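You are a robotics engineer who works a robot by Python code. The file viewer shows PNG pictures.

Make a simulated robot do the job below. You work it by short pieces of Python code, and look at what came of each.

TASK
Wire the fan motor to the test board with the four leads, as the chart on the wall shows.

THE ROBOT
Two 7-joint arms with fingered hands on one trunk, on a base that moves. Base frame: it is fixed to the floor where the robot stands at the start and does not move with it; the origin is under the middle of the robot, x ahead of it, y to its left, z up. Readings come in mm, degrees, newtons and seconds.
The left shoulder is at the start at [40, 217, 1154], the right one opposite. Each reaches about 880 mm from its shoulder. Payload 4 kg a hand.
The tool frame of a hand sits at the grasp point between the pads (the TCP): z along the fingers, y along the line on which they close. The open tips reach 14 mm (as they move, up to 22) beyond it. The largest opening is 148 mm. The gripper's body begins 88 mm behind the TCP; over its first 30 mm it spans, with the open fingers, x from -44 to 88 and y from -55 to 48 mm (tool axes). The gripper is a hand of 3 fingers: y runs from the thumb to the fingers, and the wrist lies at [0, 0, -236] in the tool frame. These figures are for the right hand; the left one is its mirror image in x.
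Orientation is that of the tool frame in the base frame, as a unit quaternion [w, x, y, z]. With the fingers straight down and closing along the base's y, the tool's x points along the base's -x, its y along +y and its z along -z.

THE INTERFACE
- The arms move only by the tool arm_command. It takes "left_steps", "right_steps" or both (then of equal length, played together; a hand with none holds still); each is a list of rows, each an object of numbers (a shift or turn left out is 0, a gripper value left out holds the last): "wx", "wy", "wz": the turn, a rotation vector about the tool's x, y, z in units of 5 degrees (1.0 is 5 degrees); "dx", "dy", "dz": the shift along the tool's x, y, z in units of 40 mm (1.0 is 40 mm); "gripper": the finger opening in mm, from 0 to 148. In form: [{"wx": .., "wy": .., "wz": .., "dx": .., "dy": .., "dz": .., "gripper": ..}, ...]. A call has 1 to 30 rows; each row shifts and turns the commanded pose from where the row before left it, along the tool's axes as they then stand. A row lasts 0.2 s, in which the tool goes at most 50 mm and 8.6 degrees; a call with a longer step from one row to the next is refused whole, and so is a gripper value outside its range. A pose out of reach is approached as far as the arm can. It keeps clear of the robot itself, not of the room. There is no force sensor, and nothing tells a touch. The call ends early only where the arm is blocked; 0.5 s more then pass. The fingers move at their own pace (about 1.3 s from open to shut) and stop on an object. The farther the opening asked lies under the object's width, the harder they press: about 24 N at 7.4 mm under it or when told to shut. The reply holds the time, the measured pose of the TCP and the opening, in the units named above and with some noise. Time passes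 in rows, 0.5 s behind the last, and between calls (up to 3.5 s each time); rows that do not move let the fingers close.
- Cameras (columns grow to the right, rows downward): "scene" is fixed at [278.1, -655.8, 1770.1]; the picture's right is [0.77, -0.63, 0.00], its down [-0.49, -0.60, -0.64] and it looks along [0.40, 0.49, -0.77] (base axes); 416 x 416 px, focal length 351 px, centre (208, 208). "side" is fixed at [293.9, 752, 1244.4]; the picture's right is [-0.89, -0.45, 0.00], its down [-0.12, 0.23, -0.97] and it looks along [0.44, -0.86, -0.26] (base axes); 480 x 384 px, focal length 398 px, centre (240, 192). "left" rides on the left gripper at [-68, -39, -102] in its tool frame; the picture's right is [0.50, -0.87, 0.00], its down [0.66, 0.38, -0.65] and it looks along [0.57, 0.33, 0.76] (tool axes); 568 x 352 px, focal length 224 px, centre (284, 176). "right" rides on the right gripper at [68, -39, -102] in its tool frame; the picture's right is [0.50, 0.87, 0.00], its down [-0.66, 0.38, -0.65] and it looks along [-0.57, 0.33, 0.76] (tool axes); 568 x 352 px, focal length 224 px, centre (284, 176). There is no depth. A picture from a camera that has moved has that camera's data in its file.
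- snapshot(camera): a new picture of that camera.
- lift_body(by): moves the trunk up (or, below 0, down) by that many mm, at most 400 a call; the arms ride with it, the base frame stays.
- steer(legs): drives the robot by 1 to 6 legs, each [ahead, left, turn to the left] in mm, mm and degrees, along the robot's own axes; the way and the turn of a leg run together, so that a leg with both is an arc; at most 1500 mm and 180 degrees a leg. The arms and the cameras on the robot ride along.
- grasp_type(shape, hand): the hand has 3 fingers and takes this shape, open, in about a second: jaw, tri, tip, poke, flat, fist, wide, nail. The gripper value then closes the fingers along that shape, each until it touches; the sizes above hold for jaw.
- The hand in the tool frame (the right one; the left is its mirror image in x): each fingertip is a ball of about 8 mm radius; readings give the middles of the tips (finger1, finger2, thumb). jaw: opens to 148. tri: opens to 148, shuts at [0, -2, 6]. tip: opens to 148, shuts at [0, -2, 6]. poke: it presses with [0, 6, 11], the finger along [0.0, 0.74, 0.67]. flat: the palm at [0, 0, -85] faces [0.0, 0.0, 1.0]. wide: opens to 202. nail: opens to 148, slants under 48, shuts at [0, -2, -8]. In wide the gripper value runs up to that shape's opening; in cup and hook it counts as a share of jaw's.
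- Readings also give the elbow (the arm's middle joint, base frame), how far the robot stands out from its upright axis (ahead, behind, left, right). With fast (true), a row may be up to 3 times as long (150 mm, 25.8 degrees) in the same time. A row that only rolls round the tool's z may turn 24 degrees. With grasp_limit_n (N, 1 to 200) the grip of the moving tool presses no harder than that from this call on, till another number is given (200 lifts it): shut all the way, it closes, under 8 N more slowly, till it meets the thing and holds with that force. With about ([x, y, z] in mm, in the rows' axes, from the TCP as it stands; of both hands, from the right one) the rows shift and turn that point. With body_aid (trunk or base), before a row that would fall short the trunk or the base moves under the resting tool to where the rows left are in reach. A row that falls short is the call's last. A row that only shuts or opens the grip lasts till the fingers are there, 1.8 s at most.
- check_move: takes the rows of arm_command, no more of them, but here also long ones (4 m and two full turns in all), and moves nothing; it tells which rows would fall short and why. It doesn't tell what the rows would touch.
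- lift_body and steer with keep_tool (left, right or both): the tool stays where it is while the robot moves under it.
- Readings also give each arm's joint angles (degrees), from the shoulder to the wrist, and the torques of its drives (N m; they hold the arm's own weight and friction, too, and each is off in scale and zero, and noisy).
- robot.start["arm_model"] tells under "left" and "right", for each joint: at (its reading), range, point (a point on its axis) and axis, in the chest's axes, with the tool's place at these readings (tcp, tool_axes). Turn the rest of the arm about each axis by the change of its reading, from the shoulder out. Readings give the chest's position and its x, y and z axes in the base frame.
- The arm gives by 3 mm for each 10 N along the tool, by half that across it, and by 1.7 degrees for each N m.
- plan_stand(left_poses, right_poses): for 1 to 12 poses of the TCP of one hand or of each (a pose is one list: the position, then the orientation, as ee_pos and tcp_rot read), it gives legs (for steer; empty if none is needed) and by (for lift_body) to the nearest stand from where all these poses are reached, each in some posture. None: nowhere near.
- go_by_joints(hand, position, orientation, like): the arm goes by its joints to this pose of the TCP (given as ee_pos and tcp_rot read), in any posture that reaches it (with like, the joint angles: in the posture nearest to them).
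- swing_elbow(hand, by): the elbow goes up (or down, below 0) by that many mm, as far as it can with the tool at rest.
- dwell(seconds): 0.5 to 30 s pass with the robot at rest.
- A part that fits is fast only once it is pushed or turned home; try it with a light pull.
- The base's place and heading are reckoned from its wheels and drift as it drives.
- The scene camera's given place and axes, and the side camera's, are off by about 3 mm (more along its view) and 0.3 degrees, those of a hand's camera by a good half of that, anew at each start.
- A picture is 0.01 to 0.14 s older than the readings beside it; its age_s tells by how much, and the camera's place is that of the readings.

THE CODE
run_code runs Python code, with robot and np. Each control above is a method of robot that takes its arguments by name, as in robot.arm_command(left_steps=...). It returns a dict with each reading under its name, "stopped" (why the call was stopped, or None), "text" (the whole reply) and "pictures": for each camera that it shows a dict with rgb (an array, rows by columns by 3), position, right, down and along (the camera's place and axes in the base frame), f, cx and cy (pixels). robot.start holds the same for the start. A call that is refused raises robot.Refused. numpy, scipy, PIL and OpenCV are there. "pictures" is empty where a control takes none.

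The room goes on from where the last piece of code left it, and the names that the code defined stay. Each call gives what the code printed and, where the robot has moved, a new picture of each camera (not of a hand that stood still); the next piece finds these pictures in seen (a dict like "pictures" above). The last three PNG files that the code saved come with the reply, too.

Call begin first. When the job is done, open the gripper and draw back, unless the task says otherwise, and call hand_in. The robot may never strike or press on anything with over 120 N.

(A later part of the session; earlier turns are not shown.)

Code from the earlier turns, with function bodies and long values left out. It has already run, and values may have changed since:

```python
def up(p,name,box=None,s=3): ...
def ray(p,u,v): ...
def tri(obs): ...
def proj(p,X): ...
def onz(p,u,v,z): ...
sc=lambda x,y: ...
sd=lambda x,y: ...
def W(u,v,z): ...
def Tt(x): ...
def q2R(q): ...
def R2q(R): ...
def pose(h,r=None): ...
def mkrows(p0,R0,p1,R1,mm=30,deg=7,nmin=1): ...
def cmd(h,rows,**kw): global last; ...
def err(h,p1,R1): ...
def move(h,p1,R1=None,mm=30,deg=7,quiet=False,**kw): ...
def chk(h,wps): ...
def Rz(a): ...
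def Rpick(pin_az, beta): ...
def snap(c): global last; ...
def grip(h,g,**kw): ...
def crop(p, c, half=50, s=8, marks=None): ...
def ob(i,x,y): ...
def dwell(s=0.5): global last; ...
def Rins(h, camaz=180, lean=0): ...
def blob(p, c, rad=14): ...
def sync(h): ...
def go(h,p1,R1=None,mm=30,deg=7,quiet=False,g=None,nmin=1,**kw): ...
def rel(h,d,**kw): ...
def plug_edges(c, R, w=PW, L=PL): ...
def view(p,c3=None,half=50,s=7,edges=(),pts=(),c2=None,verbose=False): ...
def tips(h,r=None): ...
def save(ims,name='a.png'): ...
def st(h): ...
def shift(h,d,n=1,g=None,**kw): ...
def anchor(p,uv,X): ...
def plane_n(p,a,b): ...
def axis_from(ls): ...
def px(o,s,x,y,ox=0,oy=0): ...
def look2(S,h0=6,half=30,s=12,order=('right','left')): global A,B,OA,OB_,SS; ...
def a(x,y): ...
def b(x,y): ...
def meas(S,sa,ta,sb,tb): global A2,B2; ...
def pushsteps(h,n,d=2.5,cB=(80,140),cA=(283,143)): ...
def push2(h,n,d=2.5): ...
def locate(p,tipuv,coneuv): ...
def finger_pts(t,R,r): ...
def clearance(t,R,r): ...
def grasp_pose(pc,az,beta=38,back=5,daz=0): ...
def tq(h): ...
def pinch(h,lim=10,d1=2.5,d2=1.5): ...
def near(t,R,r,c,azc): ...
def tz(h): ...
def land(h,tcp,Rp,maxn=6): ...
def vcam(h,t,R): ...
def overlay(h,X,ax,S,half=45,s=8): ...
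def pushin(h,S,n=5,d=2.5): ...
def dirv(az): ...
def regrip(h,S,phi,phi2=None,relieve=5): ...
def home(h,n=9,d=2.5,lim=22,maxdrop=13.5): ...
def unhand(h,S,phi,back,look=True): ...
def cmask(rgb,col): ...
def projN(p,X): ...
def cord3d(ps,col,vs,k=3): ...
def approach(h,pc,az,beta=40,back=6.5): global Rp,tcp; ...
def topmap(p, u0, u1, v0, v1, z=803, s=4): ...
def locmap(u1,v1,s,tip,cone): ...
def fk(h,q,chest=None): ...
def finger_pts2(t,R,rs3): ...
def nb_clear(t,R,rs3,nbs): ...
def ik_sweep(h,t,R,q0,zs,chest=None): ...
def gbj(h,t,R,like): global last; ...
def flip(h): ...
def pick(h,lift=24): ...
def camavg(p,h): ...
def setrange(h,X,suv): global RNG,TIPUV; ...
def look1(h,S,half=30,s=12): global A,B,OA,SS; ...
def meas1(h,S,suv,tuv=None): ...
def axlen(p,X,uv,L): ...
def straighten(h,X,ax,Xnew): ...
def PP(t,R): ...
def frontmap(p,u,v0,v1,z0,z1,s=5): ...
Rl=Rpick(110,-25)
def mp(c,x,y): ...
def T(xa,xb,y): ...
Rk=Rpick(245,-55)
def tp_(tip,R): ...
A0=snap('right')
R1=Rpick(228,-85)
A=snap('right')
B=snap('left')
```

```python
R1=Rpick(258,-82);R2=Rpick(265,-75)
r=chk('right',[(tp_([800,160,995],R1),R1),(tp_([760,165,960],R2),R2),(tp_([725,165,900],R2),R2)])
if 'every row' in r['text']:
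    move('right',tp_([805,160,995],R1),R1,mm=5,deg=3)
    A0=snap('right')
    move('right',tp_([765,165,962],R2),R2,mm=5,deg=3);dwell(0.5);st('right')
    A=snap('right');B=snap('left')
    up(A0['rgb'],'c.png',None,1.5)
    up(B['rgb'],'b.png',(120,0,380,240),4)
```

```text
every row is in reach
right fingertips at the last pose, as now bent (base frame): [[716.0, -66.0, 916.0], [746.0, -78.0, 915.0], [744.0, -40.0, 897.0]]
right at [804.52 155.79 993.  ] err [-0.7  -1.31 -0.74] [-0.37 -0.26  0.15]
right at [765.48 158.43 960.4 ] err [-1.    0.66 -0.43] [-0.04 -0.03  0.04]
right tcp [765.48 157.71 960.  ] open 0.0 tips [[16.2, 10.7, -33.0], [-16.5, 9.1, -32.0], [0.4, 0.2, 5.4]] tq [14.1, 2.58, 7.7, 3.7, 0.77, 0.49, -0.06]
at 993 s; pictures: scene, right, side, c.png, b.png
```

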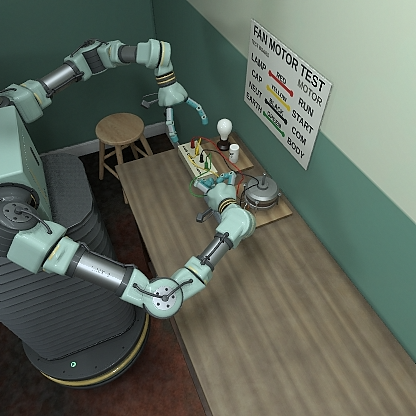

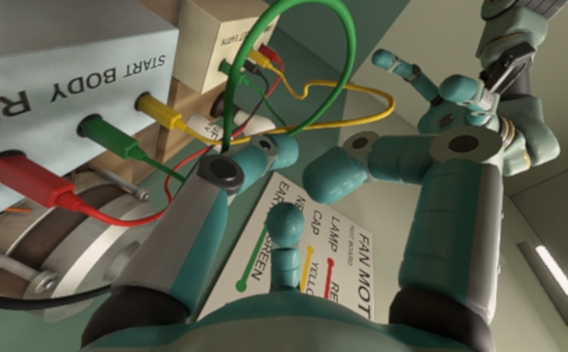

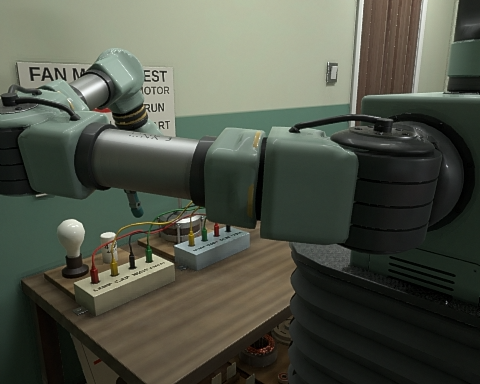

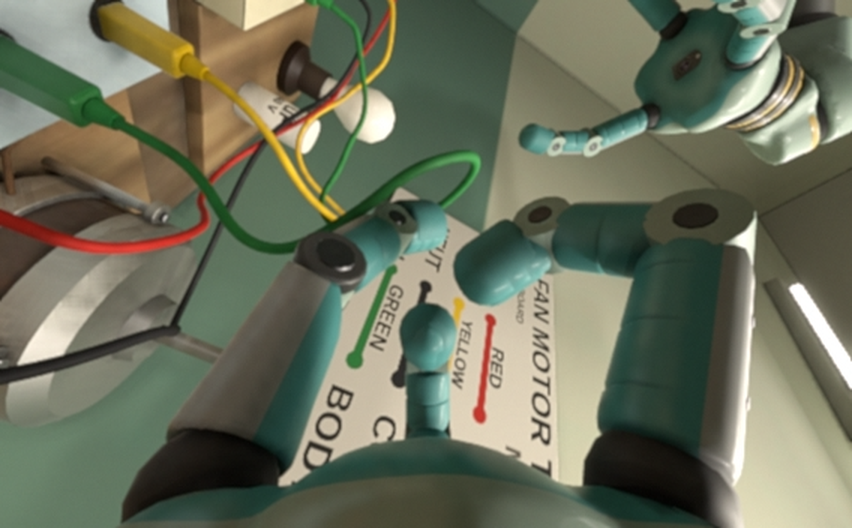

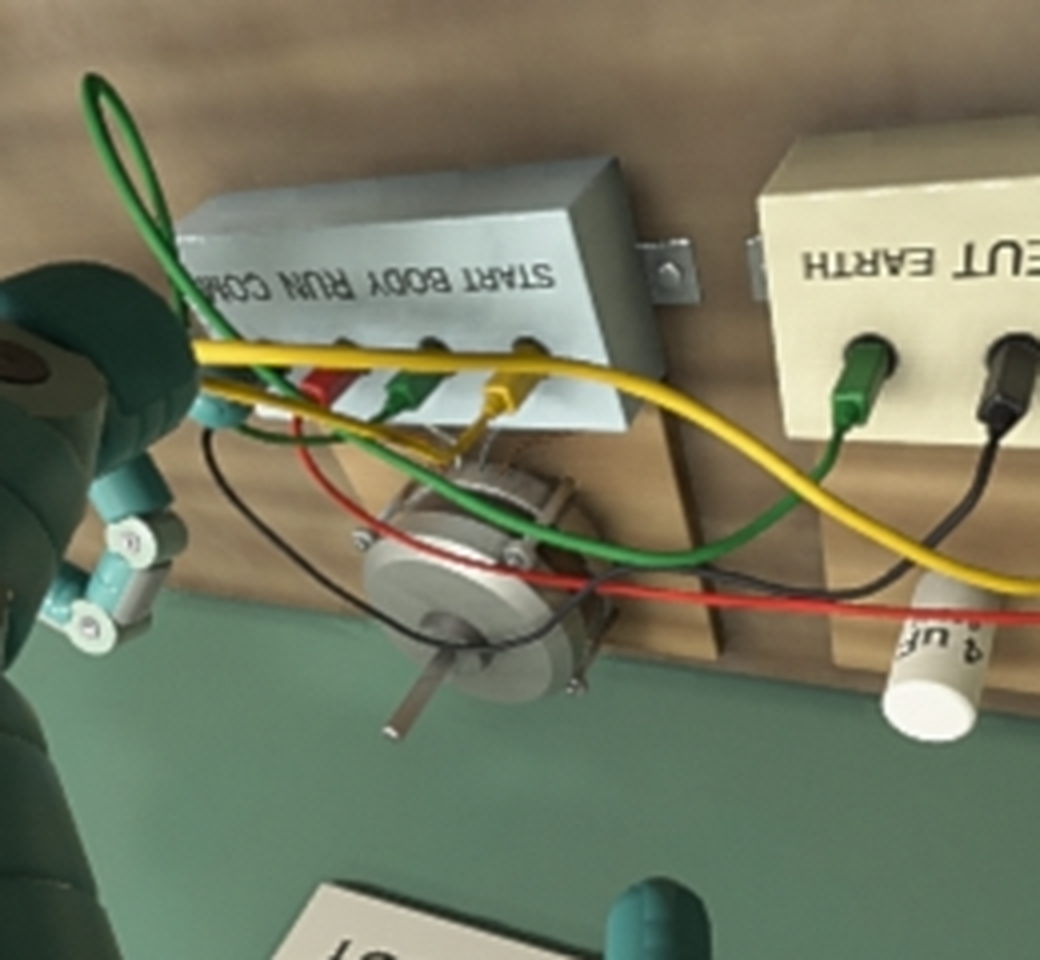

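```python
R2=Rpick(265,-68)
move('right',tp_([745,165,920],R2),R2,mm=4,deg=3);dwell(1.5);st('right')
A=snap('right');B=snap('left');p=snap('scene')
up(p['rgb'],'c.png',(150,110,300,260),5)
up(B['rgb'],'b.png',(100,0,440,240),3)
```

```text
right at [742.45 160.05 918.4 ] err [ 2.02 -1.16  0.3 ] [-0.04  0.17 -0.03]
right tcp [742.73 160.13 917.9 ] open 0.0 tips [[16.2, 10.7, -33.0], [-16.5, 9.1, -32.0], [0.4, 0.2, 5.4]] tq [13.59, 2.87, 8.03, 3.51, 0.72, 0.46, -0.06]
at 997 s; pictures: scene, right, side, c.png, b.png
```

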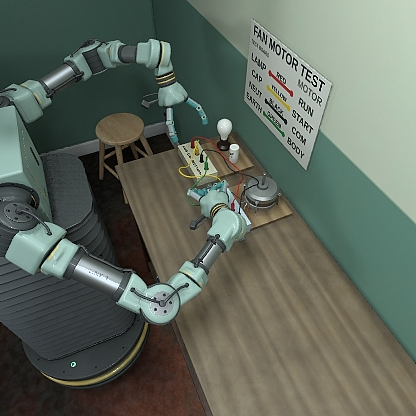

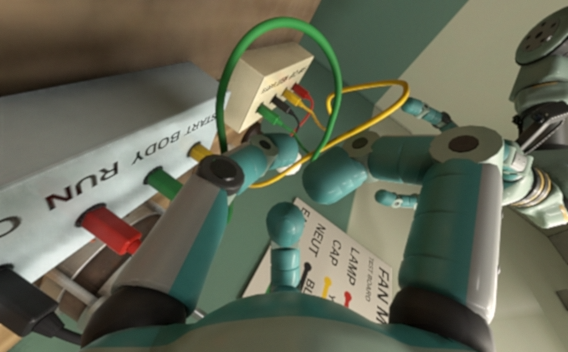

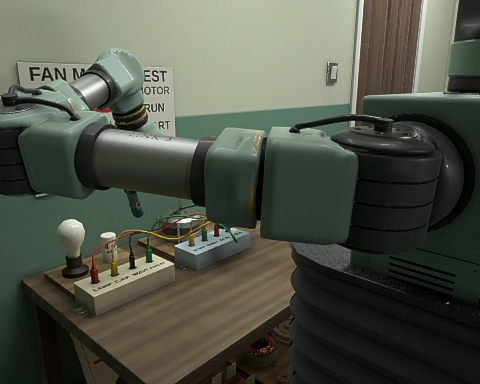

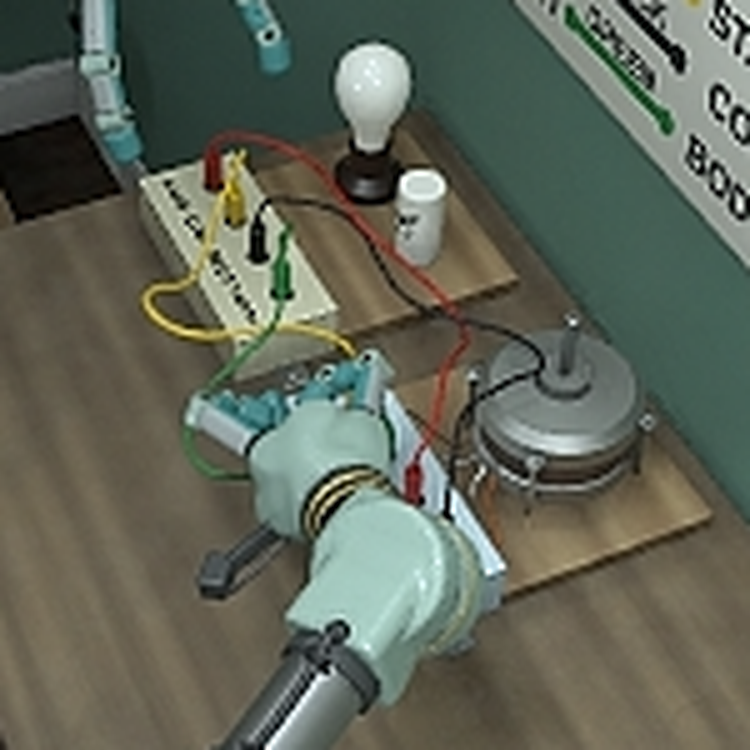

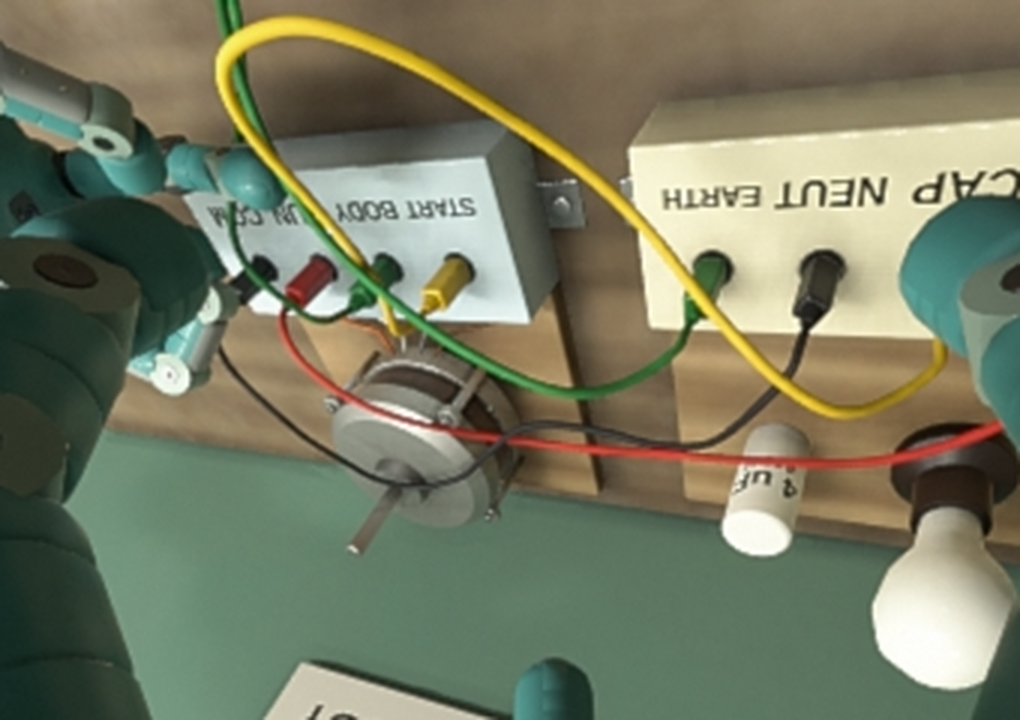

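```python
move('right',tp_([738,125,928],R2),R2,mm=4,deg=3)
move('right',tp_([725,60,950],R2),R2,mm=6,deg=3);dwell(4);st('right')
A=snap('right');B=snap('left');p=snap('scene')
up(p['rgb'],'c.png',(150,110,300,260),5)
up(B['rgb'],'b.png',(100,0,440,240),3)
```

```text
right at [737.81 119.6  926.6 ] err [-0.35 -0.71  0.1 ] [-0.03  0.08 -0.09]
right at [723.69  53.13 949.7 ] err [ 0.78  0.76 -1.  ] [-0.03  0.08 -0.09]
right tcp [723.88  53.19 949.7 ] open 0.0 tips [[16.2, 10.7, -33.0], [-16.5, 9.1, -32.0], [0.4, 0.2, 5.4]] tq [12.19, 4.45, 8.23, 3.0, 0.8, 0.46, -0.07]
at 1006 s; pictures: scene, right, side, c.png, b.png
```

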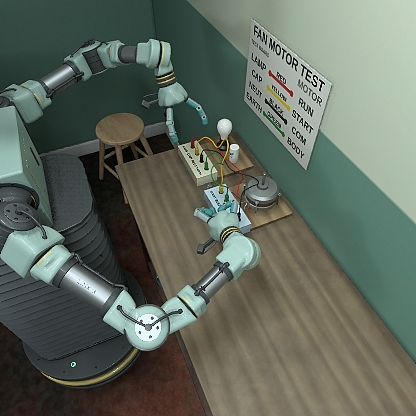

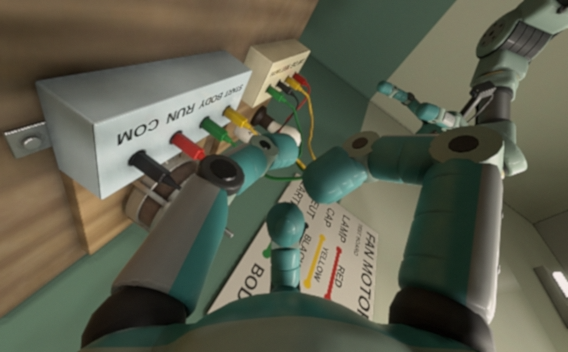

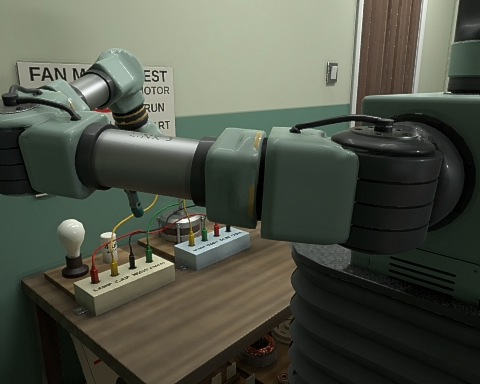

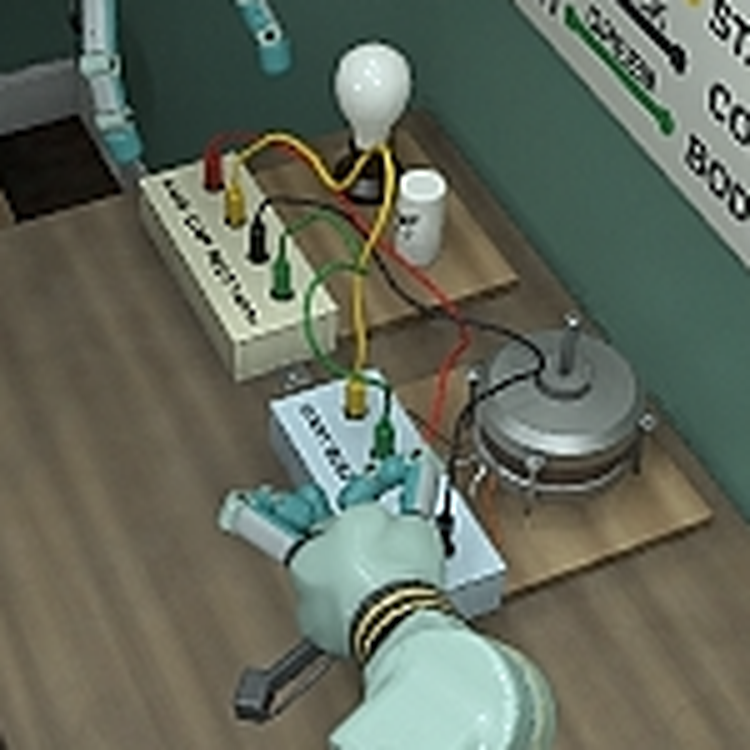

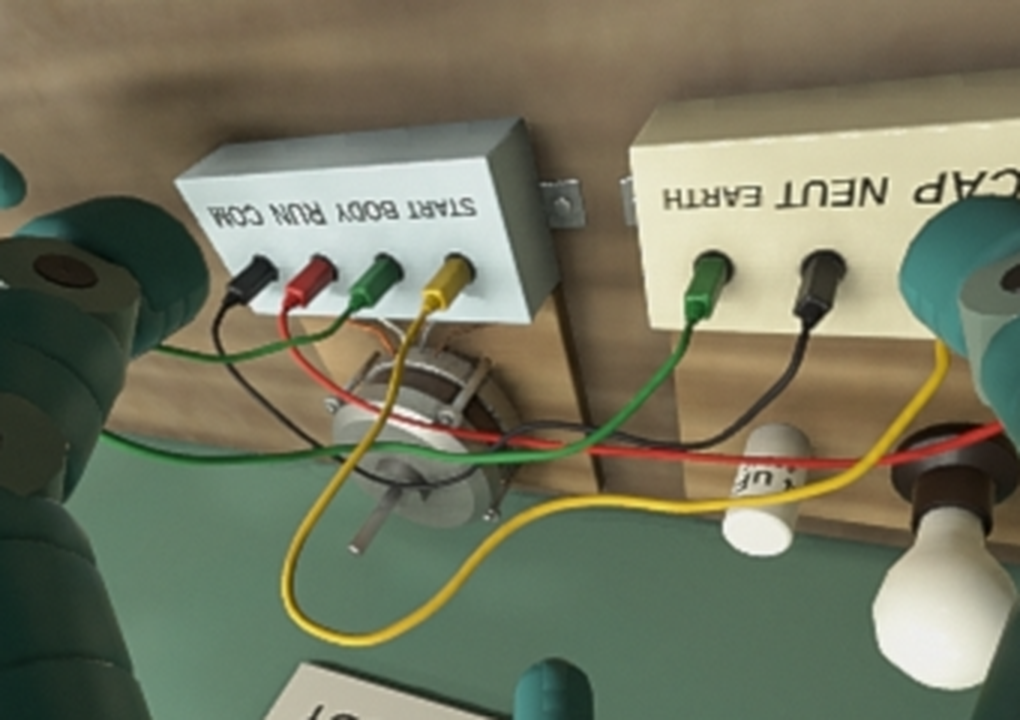

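```python
move('right',[680,0,985],Rpick(235,-45),mm=10,deg=5)
last=robot.grasp_type(shape='tip',hand='right')
move('right',[690,30,1010],Rpick(215,-35),mm=10,deg=5)
p0=snap('scene');dwell(25)
A=snap('right');B=snap('left');p=snap('scene')
up(np.hstack([p0['rgb'][110:260,170:300],p['rgb'][110:260,170:300]]),'c.png',None,5)
save([topmap(A,760,1000,40,280,905,3),topmap(B,760,1000,40,280,905,3)])
```

```text
right at [681.44   1.28 983.9 ] err [-1.44 -1.28  1.1 ] [ 0.31 -0.11  0.56]
right at [ 690.19   31.36 1009.6 ] err [-0.19 -1.36  0.4 ] [ 0.06  0.17 -0.07]
at 1036 s; pictures: scene, right, side, c.png, a.png
```

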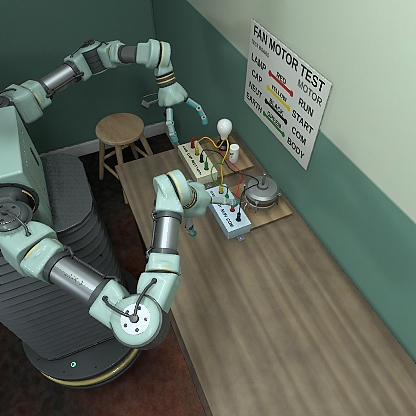

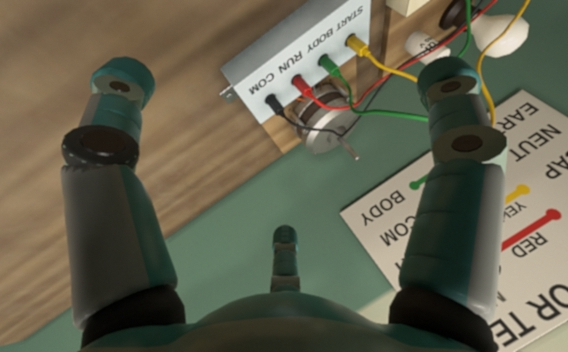

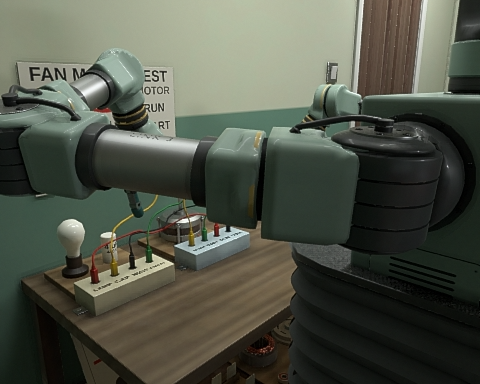

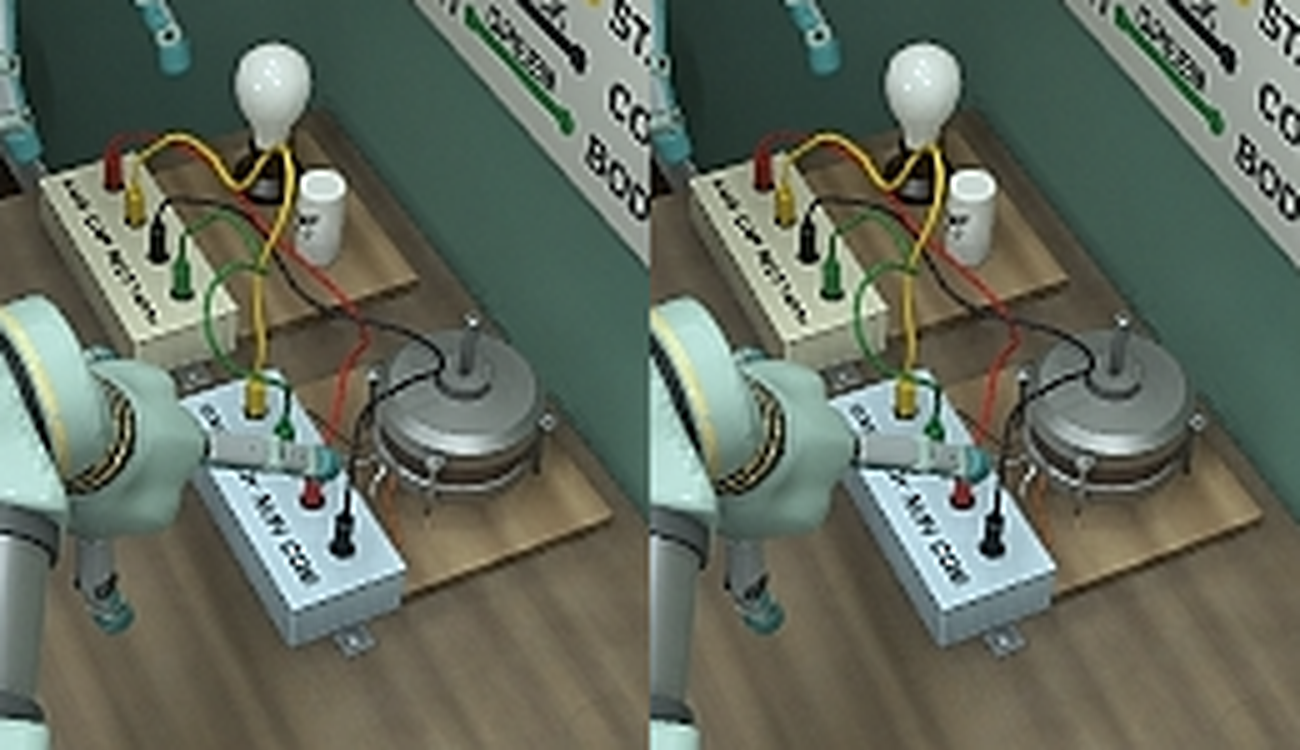

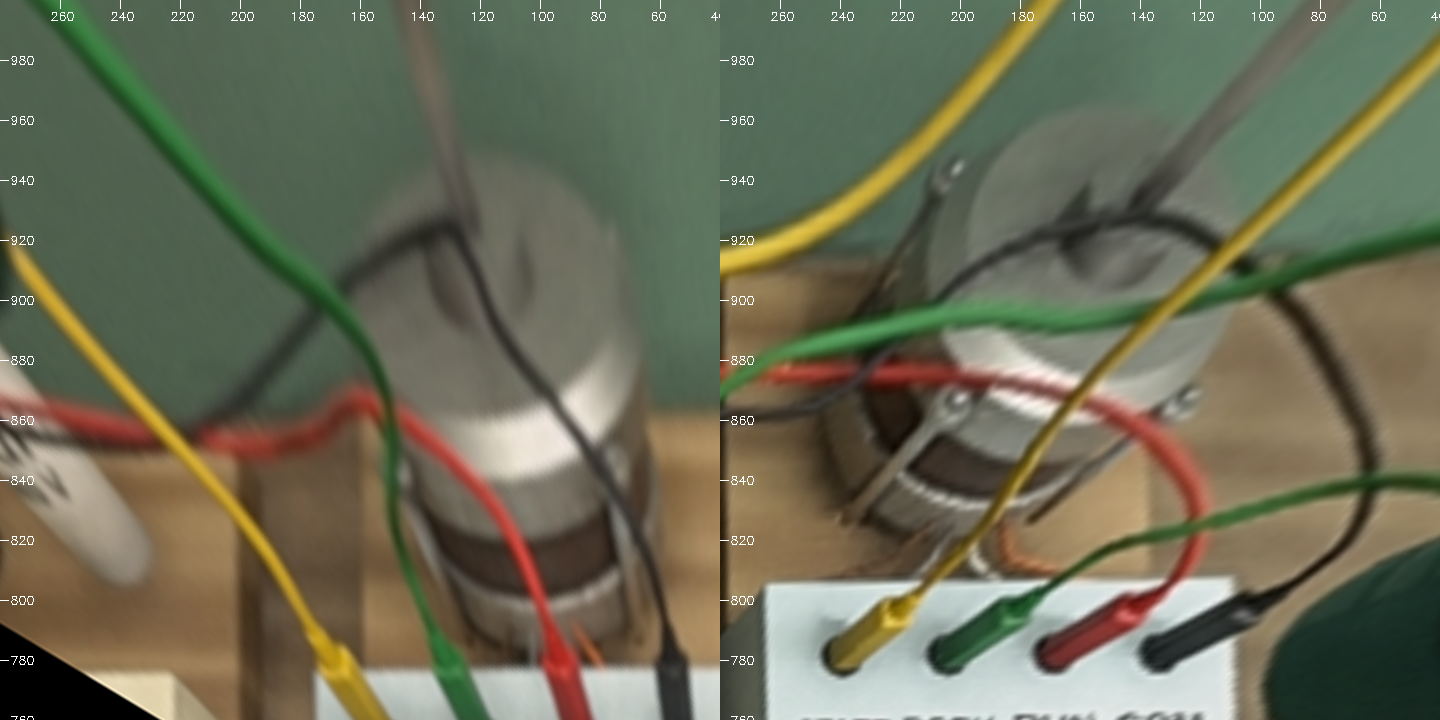

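```python
Rr=Rpick(205,-42);Rl=Rpick(152,-42)
grip('right',130)
move('right',[670,80,950],Rr,mm=12,deg=6);move('right',[690,112,894],Rr,mm=8)
move('left',[680,395,1010],Rl,mm=12,deg=6);move('left',[692,400,894],Rl,mm=10);dwell(1)
A=snap('right');B=snap('left')
save([np.vstack([frontmap(B,816.5,290,495,815,905,6),frontmap(A,820.4,25,230,815,905,6)])])
```

```text
right open 123.7 [[56.8, 33.5, 8.6], [-56.5, 33.1, 7.1], [0.0, -68.6, 7.0]]
right at [667.98  79.81 950.4 ] err [ 2.02  0.19 -0.4 ] [ 0.25  0.05 -0.02]
right at [690.12 112.17 894.  ] err [-0.12 -0.17  0.  ] [-0.18  0.08  0.09]
left at [ 681.66  395.62 1010.5 ] err [-1.66 -0.62 -0.5 ] [ 0.33 -0.02  0.07]
left at [689.62 400.5  892.9 ] err [ 2.38 -0.5   1.1 ] [ 0.5  -0.06  0.36]
at 1047 s; pictures: scene, right, left, side, a.png
```

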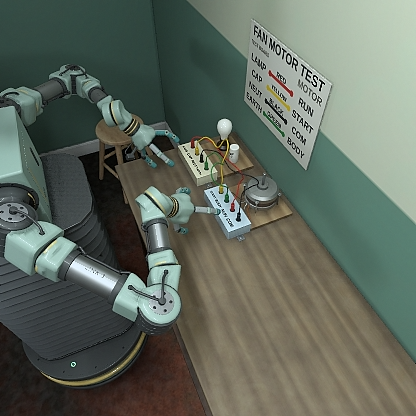

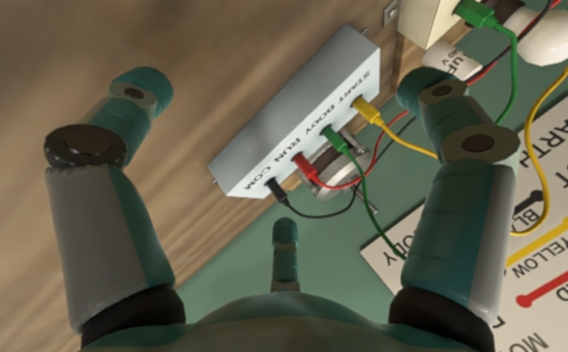

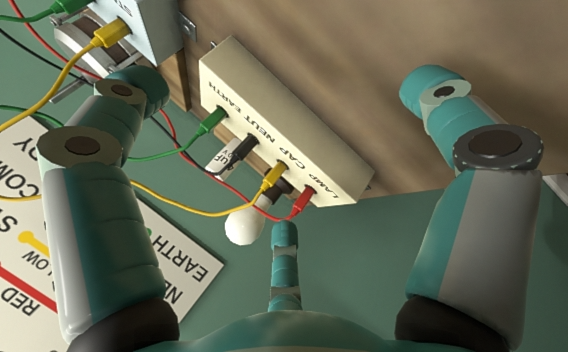

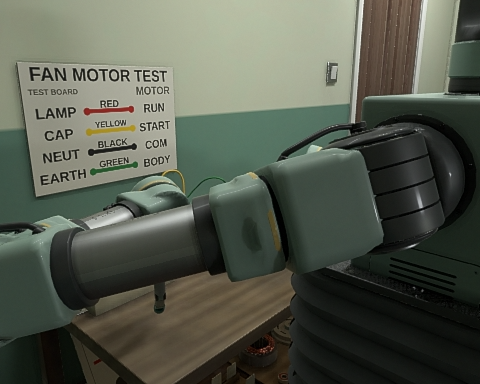

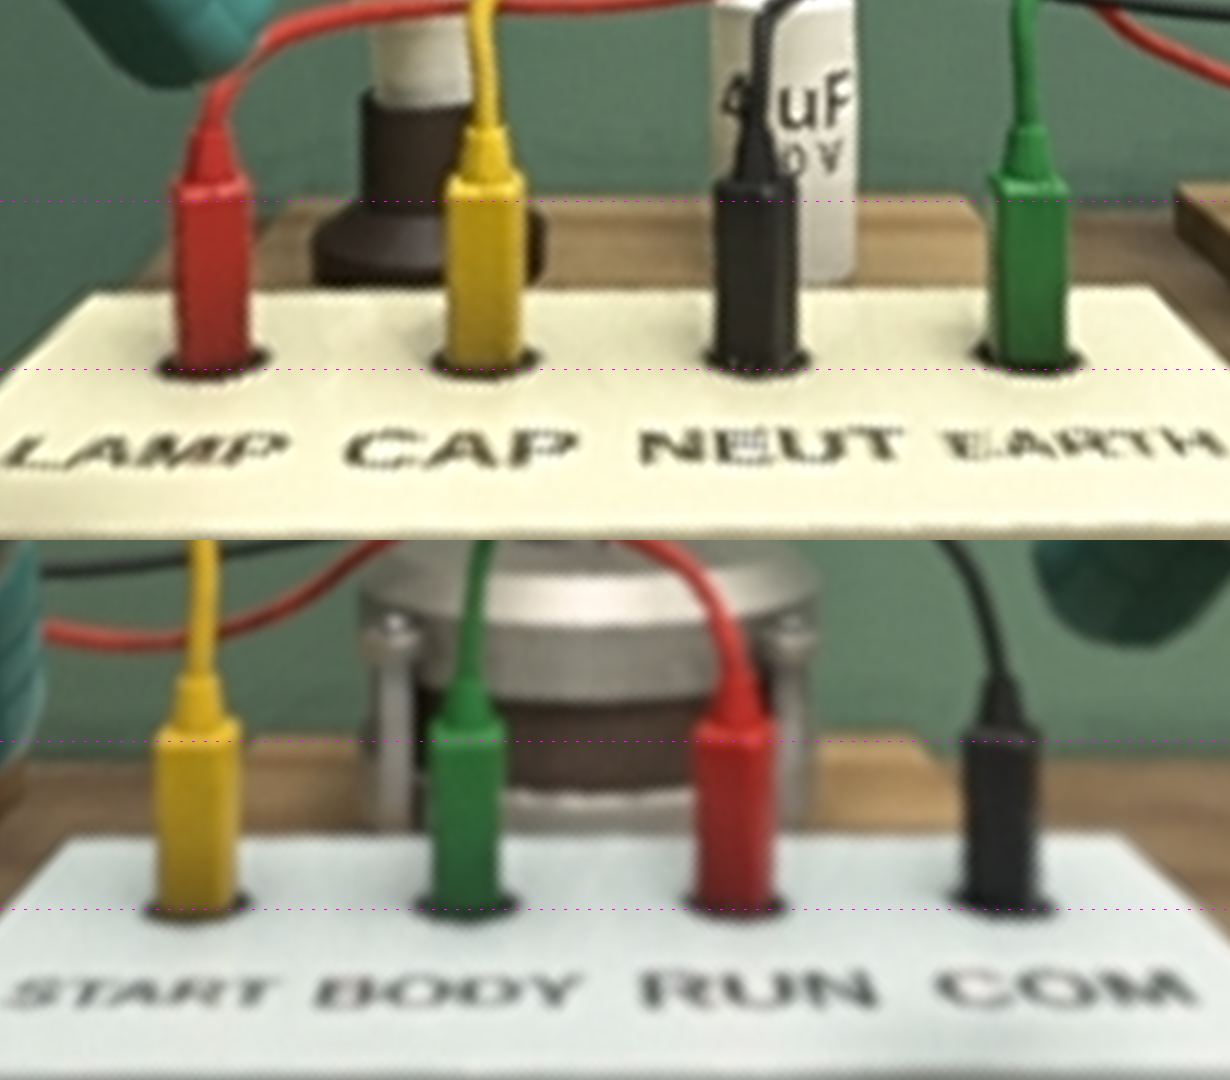

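```python
move('right',[650,40,1010],Rr,mm=15,deg=6)
move('left',[650,440,1010],Rl,mm=15,deg=6)
last=robot.steer(legs=[[-120,0,0]]);print(last['stopped'])
dwell(3);st('left');st('right')
p=snap('scene');up(p['rgb'],'c.png',(150,10,345,260),4)
```

```text
right at [ 652.51   39.8  1010.1 ] err [-2.51  0.2  -0.1 ] [-0.18  0.08  0.09]
left at [ 650.08  437.54 1009.  ] err [-0.08  2.46  1.  ] [-0.25 -0.11  0.21]
None
left tcp [ 533.96  438.36 1009.4 ] open 129.2 tips [[-62.9, 37.0, 6.0], [62.6, 37.2, 6.6], [0.9, -73.1, 5.8]] tq [10.88, 0.91, 6.4, 0.07, -0.38, 0.42, -0.05]
right tcp [ 535.34   39.91 1009.8 ] open 128.5 tips [[63.7, 36.1, 5.8], [-62.1, 35.7, 6.1], [-0.1, -73.3, 6.6]] tq [8.88, 0.9, 7.61, 0.77, -0.45, 0.15, -0.08]
at 1057 s; pictures: scene, right, left, side, c.png
```

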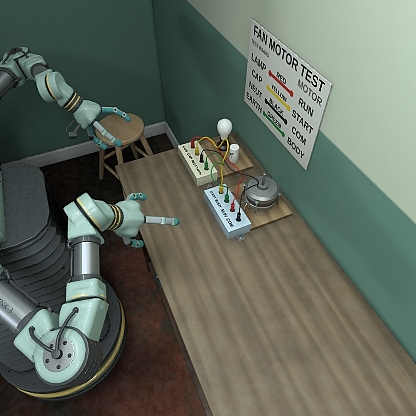

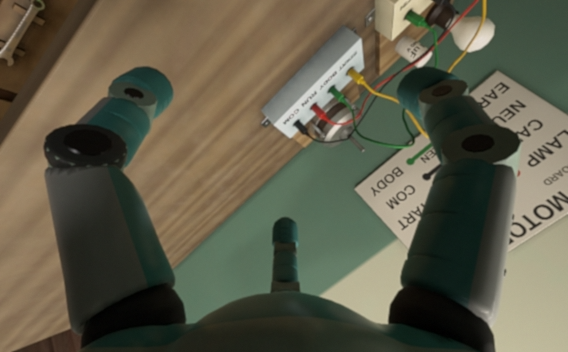

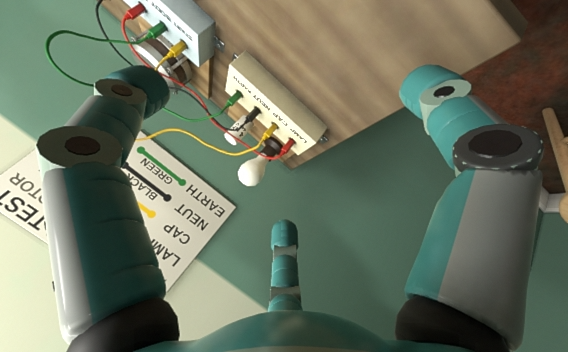

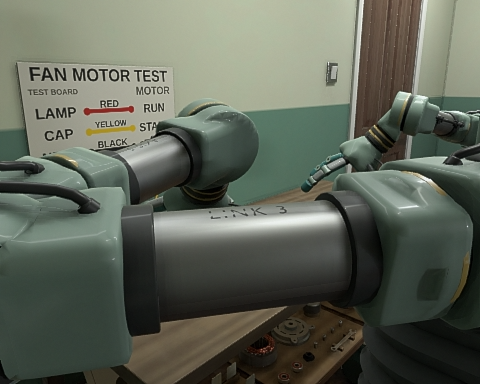

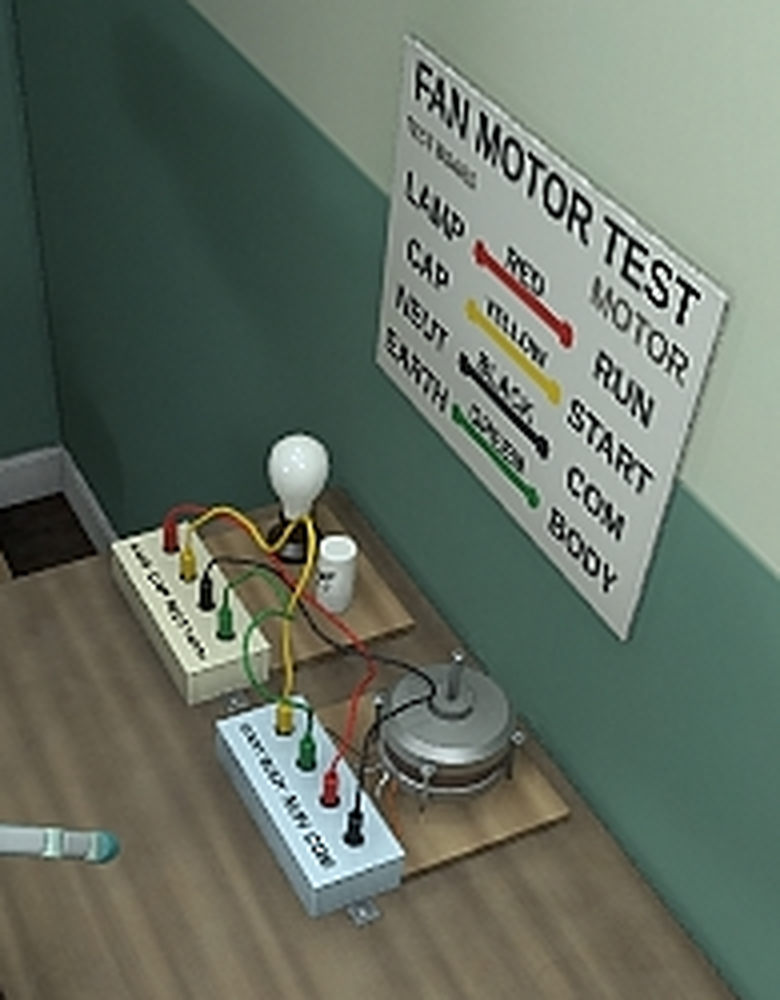

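Request:
hand_in()

```text
Handed in.
```

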